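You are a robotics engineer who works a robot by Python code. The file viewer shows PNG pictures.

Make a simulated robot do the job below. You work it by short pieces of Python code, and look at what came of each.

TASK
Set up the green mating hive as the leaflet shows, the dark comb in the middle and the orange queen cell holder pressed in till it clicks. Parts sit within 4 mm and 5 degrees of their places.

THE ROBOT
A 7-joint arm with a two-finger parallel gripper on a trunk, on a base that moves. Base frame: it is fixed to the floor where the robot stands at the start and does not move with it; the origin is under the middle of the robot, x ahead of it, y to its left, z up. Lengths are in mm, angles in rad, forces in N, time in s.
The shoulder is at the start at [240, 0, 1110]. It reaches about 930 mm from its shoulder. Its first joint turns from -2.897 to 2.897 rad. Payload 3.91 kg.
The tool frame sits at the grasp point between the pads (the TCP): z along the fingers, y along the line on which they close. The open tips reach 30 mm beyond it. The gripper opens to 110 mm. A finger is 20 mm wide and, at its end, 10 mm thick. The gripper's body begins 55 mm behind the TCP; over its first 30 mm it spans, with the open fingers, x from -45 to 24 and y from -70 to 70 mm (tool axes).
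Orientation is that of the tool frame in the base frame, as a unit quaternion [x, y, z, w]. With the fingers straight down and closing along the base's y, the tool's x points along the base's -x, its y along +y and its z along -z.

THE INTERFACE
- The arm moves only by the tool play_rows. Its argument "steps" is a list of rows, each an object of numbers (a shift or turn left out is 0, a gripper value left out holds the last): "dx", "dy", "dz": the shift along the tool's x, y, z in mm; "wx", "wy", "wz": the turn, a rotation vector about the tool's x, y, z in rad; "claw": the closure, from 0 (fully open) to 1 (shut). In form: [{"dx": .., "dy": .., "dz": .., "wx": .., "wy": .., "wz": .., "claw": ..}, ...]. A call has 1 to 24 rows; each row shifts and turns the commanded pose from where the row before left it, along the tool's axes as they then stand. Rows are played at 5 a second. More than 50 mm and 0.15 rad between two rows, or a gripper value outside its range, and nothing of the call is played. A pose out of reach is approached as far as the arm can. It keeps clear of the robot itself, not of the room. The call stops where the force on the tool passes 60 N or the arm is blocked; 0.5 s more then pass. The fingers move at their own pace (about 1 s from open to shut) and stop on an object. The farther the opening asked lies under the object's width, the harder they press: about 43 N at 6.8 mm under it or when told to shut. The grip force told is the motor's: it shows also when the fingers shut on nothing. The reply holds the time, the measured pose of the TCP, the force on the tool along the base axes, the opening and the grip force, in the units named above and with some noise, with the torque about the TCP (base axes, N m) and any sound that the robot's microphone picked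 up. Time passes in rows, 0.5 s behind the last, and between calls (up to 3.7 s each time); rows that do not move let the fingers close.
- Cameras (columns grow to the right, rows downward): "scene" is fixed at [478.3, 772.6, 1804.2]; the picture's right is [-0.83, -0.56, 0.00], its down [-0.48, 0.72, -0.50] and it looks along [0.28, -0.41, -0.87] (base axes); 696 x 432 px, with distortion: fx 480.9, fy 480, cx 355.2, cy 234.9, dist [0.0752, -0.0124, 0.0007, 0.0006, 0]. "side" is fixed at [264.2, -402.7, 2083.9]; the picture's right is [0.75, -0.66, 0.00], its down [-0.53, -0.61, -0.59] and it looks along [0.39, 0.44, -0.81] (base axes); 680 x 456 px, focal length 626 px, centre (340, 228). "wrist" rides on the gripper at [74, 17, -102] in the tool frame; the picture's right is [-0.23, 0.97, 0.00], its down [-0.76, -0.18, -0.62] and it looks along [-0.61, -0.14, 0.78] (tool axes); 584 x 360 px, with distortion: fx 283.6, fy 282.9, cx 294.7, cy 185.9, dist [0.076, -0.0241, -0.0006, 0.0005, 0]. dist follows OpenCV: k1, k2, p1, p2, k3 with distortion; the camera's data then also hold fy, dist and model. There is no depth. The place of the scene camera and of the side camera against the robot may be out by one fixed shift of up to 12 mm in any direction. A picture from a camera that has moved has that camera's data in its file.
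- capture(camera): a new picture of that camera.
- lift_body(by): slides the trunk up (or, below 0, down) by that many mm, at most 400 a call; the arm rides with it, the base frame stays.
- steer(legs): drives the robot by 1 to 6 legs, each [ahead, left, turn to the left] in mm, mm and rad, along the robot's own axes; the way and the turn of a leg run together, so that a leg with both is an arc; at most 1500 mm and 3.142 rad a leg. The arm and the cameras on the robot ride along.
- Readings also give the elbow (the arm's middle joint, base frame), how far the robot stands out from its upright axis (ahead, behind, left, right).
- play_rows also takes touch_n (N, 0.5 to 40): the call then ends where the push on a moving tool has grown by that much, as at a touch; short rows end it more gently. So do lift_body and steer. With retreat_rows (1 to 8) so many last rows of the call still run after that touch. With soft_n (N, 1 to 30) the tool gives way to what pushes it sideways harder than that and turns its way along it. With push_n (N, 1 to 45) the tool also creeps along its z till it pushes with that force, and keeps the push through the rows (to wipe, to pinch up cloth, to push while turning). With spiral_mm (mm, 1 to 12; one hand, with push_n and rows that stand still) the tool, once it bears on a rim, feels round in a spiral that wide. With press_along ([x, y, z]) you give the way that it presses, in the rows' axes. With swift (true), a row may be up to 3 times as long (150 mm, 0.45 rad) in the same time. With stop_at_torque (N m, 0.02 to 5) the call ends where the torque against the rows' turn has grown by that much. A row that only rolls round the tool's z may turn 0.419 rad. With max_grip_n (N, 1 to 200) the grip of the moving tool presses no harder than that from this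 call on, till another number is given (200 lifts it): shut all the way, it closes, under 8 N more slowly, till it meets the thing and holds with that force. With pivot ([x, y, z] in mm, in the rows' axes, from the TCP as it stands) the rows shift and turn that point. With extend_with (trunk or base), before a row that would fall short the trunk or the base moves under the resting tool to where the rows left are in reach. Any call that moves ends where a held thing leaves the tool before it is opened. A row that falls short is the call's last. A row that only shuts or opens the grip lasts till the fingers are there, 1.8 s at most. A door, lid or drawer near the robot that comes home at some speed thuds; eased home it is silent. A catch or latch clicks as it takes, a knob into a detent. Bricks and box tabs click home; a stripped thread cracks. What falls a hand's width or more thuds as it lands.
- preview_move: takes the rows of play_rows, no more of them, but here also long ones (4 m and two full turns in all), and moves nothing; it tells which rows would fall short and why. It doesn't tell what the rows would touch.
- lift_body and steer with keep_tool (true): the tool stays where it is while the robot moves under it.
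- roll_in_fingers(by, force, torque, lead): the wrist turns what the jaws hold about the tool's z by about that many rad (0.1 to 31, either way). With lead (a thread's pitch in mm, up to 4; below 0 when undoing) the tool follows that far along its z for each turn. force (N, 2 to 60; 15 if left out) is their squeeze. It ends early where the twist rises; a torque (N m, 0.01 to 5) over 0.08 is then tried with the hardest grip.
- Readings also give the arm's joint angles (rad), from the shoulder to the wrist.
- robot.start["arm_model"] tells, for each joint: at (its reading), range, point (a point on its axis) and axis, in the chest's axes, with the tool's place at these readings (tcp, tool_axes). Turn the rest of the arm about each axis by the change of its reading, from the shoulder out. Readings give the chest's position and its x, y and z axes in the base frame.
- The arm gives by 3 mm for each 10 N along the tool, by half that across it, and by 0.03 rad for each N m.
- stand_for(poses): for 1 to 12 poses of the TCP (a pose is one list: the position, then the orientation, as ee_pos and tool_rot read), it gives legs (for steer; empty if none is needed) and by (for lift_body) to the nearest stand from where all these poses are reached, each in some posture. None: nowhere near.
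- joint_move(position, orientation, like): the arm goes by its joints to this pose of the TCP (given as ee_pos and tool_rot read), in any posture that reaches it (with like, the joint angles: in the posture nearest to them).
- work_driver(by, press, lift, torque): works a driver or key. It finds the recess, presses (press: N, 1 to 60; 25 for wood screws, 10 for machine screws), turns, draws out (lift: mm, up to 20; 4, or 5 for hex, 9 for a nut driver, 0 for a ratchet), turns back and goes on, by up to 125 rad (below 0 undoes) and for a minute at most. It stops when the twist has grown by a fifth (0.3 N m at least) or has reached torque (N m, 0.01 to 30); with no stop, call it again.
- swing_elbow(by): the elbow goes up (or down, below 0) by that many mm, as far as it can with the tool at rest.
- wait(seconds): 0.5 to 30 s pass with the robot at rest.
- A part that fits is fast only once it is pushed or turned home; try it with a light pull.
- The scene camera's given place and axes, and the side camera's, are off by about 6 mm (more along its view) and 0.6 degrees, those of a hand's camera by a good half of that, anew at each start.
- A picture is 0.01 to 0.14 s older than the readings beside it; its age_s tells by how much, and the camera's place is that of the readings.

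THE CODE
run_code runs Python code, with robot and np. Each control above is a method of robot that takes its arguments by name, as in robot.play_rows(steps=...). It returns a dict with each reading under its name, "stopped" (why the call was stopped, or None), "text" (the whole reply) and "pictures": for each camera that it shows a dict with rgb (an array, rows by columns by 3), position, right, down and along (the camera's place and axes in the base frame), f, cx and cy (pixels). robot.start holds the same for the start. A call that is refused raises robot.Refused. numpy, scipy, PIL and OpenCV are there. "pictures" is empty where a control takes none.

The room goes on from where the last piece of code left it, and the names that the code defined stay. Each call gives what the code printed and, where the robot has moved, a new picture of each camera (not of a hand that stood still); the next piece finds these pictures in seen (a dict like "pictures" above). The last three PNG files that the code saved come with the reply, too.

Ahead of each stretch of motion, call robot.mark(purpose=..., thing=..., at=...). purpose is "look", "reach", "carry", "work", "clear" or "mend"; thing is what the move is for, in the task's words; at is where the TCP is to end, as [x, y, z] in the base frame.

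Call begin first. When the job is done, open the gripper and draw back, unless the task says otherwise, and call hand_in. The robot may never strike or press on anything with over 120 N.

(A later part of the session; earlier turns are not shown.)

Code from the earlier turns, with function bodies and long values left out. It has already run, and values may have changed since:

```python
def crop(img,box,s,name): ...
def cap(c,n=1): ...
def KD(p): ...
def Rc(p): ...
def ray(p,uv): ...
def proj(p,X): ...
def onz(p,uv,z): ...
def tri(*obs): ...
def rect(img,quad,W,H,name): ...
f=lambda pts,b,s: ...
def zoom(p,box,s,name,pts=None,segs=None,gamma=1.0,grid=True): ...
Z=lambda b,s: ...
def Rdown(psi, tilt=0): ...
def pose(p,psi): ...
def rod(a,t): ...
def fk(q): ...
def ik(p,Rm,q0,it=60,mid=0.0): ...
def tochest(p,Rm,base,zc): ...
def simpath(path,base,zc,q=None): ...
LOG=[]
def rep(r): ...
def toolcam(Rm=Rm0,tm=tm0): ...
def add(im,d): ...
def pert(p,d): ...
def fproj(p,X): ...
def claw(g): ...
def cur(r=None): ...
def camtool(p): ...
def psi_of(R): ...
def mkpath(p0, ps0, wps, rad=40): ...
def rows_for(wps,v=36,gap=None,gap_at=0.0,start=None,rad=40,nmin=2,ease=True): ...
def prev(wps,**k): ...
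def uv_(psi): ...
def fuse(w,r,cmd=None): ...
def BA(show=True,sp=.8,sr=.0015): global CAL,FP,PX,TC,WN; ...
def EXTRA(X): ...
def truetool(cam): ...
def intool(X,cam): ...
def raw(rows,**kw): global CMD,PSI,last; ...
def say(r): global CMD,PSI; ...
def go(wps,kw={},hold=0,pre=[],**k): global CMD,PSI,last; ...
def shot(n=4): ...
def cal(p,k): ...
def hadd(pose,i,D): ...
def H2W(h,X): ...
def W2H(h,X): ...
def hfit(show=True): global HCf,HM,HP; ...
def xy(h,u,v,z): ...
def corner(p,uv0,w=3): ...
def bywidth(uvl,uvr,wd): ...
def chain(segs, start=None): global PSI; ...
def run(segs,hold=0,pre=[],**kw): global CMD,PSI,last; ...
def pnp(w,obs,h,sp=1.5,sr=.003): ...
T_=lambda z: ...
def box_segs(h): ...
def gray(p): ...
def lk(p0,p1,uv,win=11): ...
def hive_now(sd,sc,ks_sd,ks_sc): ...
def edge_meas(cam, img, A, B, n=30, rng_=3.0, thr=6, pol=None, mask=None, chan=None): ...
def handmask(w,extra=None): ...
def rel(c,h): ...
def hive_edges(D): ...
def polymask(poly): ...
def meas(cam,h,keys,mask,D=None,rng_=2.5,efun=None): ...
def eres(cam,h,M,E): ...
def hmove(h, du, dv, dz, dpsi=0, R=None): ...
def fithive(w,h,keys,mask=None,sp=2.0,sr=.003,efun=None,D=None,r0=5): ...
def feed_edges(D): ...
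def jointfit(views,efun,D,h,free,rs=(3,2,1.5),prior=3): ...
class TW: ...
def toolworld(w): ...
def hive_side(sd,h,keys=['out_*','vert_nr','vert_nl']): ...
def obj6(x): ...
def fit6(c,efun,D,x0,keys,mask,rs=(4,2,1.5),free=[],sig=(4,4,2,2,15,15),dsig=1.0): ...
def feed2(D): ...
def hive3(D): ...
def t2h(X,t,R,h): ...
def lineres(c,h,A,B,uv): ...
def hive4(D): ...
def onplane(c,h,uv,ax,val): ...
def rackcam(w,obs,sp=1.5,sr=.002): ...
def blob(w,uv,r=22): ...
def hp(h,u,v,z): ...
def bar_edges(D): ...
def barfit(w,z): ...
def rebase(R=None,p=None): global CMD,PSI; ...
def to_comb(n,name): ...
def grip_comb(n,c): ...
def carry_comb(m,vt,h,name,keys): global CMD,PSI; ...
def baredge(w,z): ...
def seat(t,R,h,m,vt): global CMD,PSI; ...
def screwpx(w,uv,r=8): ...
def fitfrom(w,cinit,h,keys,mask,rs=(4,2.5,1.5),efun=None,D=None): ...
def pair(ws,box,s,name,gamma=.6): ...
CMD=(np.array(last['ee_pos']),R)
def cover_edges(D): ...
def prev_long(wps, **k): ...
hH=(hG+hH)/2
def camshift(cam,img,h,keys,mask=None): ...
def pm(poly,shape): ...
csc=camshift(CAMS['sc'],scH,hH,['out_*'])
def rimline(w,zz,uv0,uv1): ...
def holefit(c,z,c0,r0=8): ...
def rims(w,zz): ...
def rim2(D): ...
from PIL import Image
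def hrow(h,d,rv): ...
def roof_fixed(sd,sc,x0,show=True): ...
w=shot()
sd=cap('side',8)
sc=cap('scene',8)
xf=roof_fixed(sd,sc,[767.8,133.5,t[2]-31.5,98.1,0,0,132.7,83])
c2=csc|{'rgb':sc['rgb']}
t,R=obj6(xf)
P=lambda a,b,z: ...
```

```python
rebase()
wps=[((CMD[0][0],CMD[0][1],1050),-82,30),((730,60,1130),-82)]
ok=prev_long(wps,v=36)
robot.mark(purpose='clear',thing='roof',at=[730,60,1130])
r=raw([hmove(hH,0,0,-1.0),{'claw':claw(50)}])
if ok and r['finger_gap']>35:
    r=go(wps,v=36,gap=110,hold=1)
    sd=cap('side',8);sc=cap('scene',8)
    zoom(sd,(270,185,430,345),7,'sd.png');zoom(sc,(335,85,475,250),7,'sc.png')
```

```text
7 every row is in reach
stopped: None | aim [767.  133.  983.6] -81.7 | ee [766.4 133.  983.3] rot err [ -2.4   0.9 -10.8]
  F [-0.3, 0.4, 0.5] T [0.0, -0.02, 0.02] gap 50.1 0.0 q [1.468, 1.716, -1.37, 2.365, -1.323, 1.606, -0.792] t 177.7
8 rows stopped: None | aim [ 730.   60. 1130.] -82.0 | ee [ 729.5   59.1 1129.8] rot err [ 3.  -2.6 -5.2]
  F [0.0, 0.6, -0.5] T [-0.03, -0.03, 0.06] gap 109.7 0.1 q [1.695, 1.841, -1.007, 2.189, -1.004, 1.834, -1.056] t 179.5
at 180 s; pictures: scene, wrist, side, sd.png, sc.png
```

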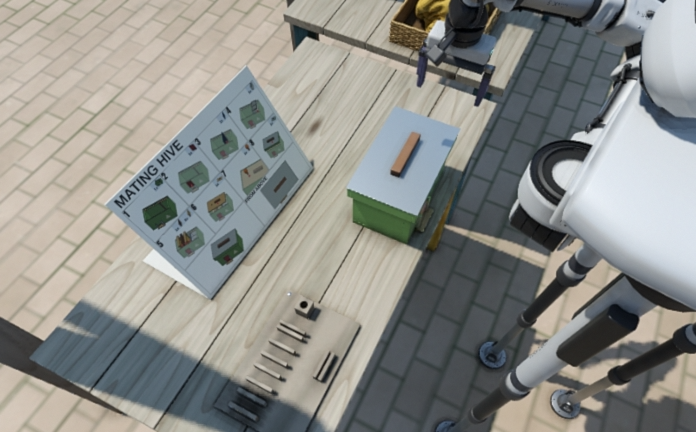

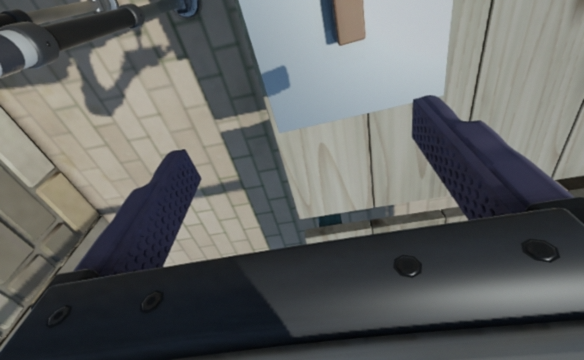

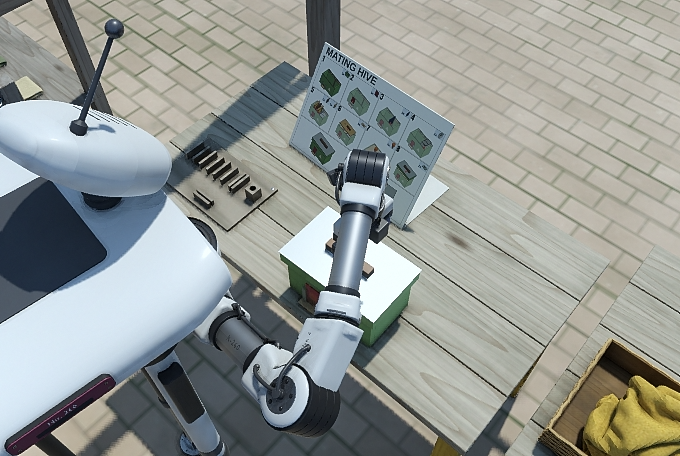

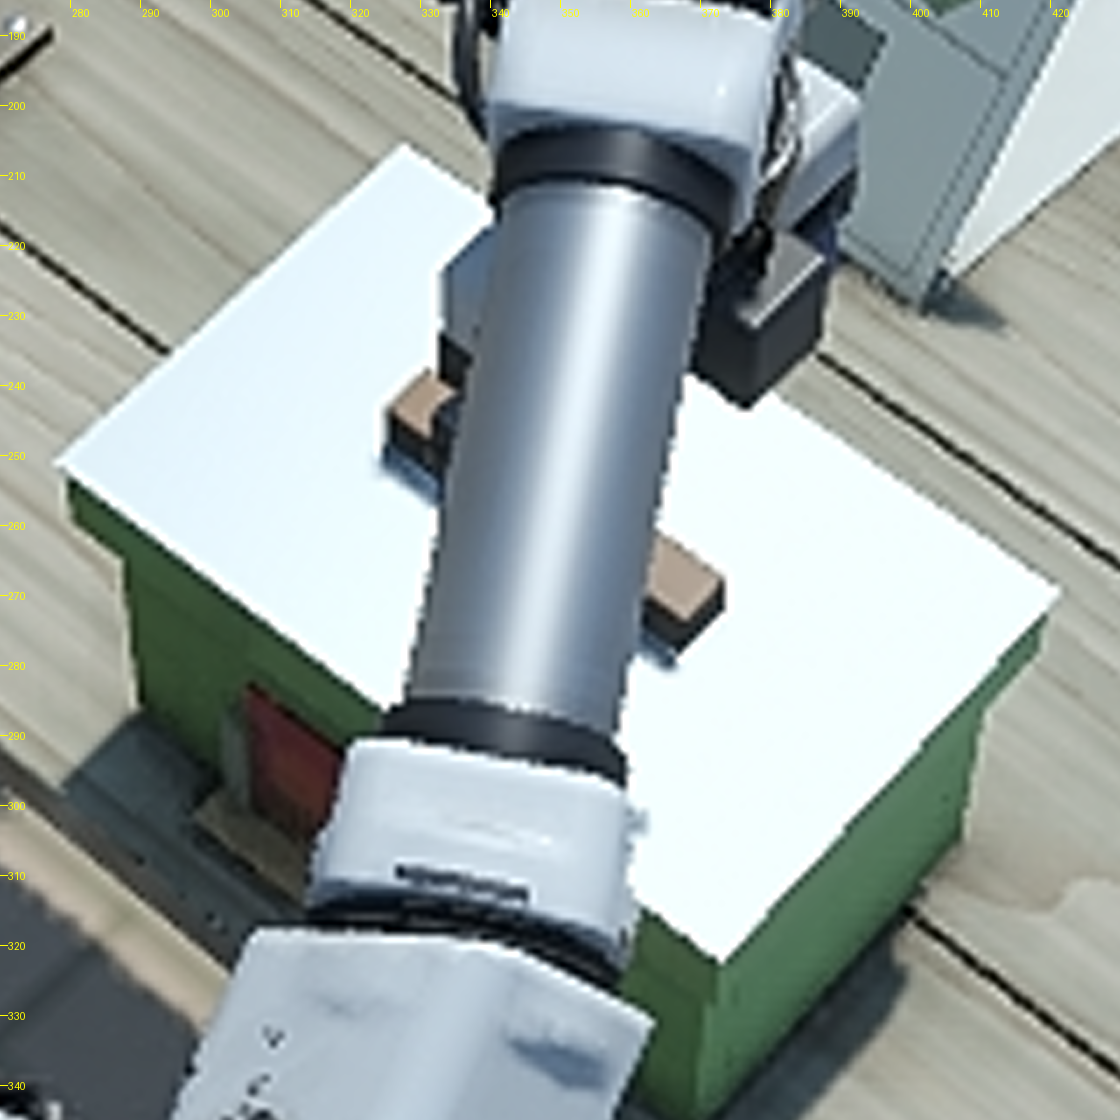

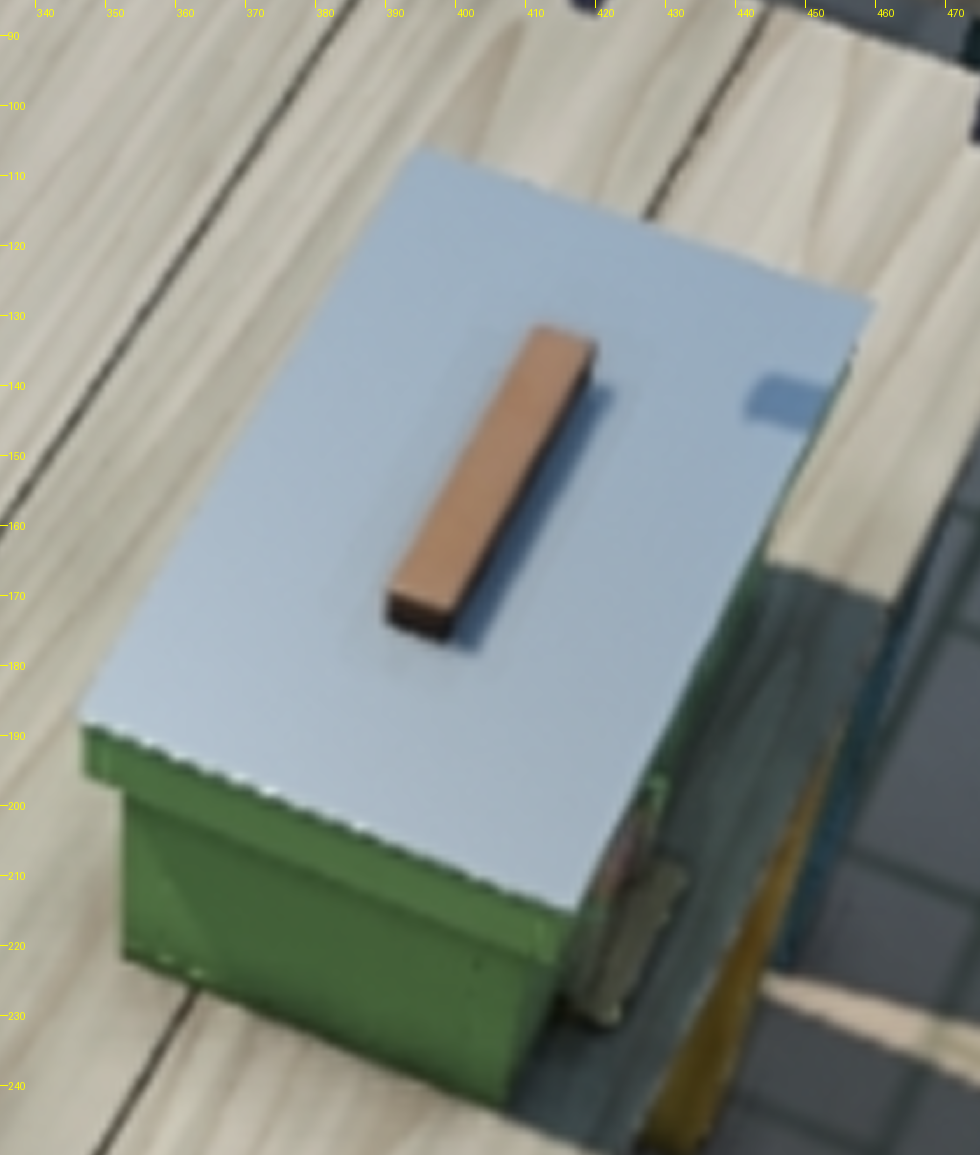

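```python
xf2=roof_fixed(sd,sc,xf,show=False)
a=robot.start['pictures']
Image.fromarray(np.vstack([a['scene']['rgb'],np.clip(sc['rgb'],0,255).astype(np.uint8)])).resize((1044,1296),Image.LANCZOS).save('sc.png')
Image.fromarray(np.vstack([a['side']['rgb'],np.clip(sd['rgb'],0,255).astype(np.uint8)])).resize((1020,1368),Image.LANCZOS).save('sd.png')
print([ (r['clock'],l) for r in LOG for l in r['text'].split('\n') if 'heard' in l])
```

```text
{'out_f': (24, -0.02), 'out_l': (21, 0.2), 'out_n': (20, -0.04), 'out_r': (20, 0.01)}
{'out_f': (27, -0.0), 'out_l': (44, -0.1), 'out_n': (5, 0.15), 'out_r': (22, -0.1)}
roof [767.73, 133.08, 953.13, 98.2, 0.51, -0.83, 132.7, 82.65] in hive [ 0.6  0.2 25.4] yaw 0.08
[(159.6, 'heard: snap')]
at 180 s; pictures: sc.png, sd.png
```

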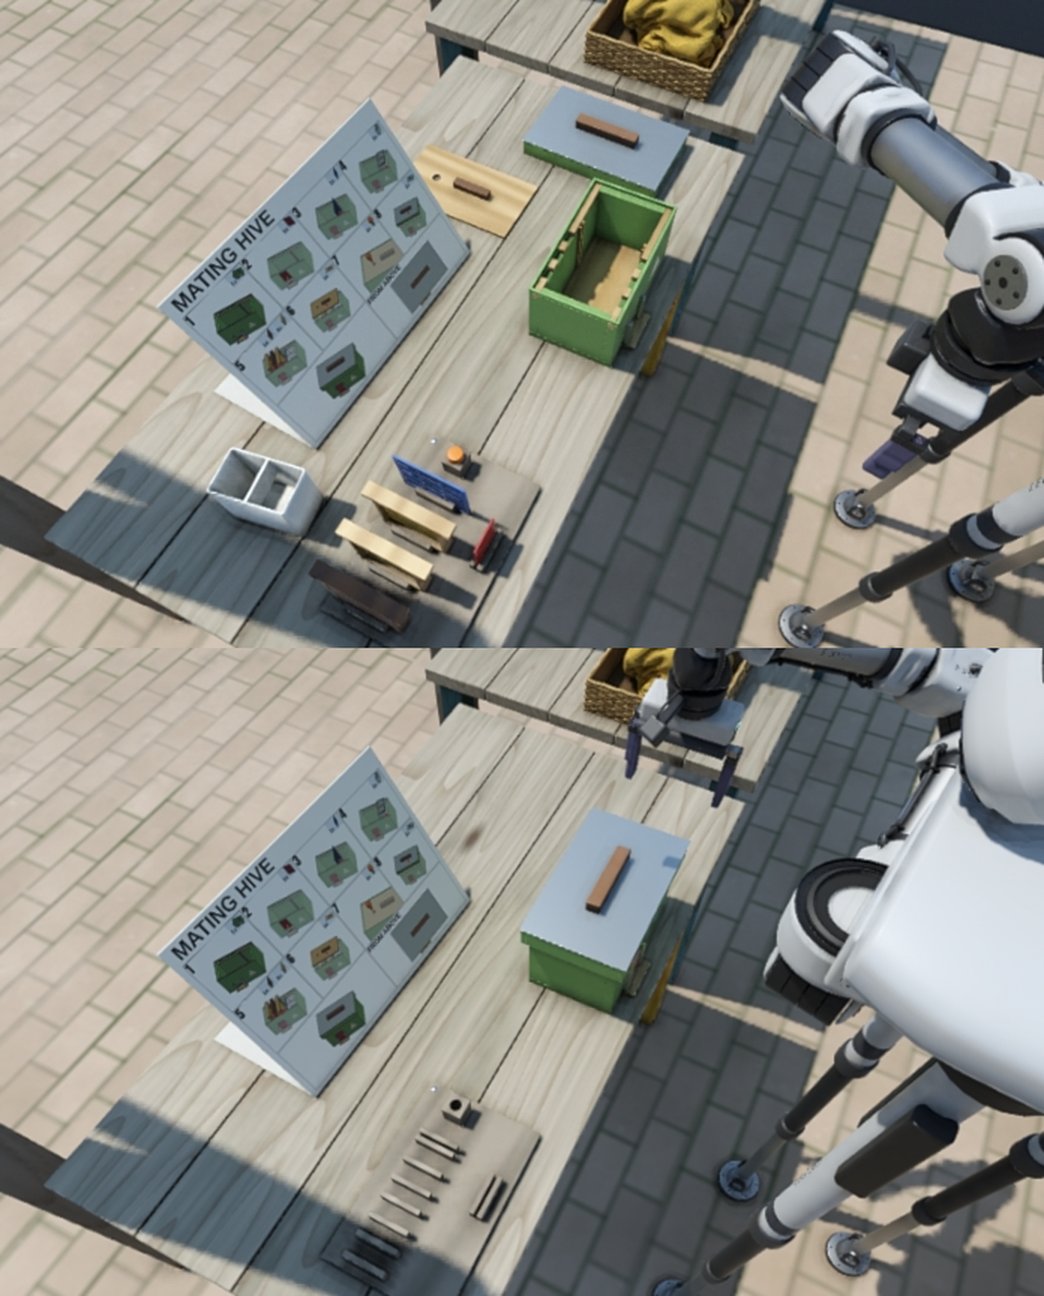

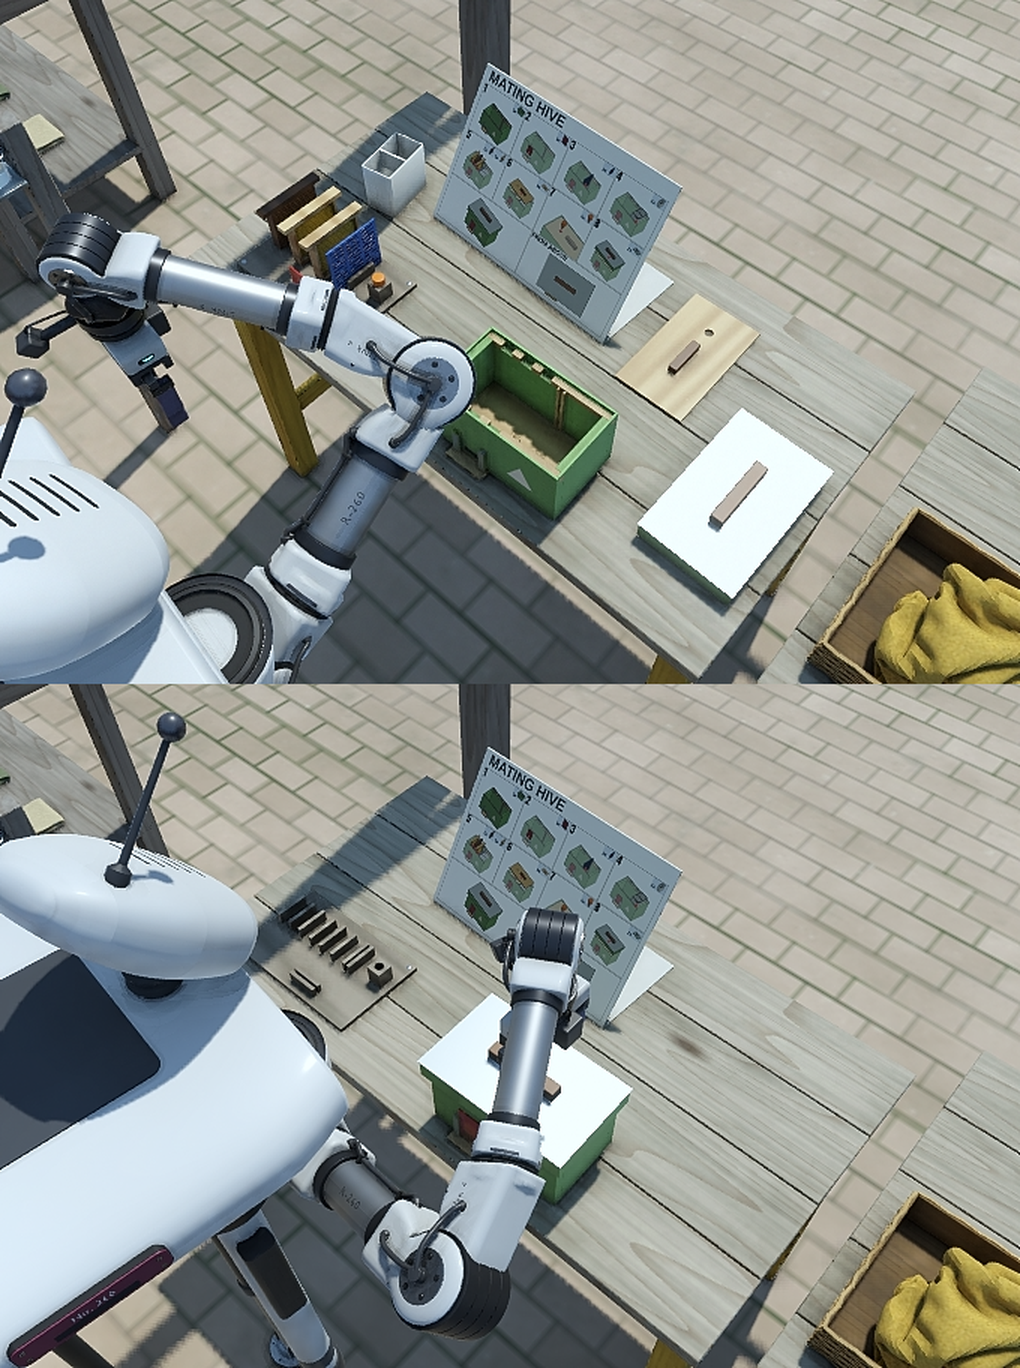

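Request:
hand_in()

```text
Handed in.
```

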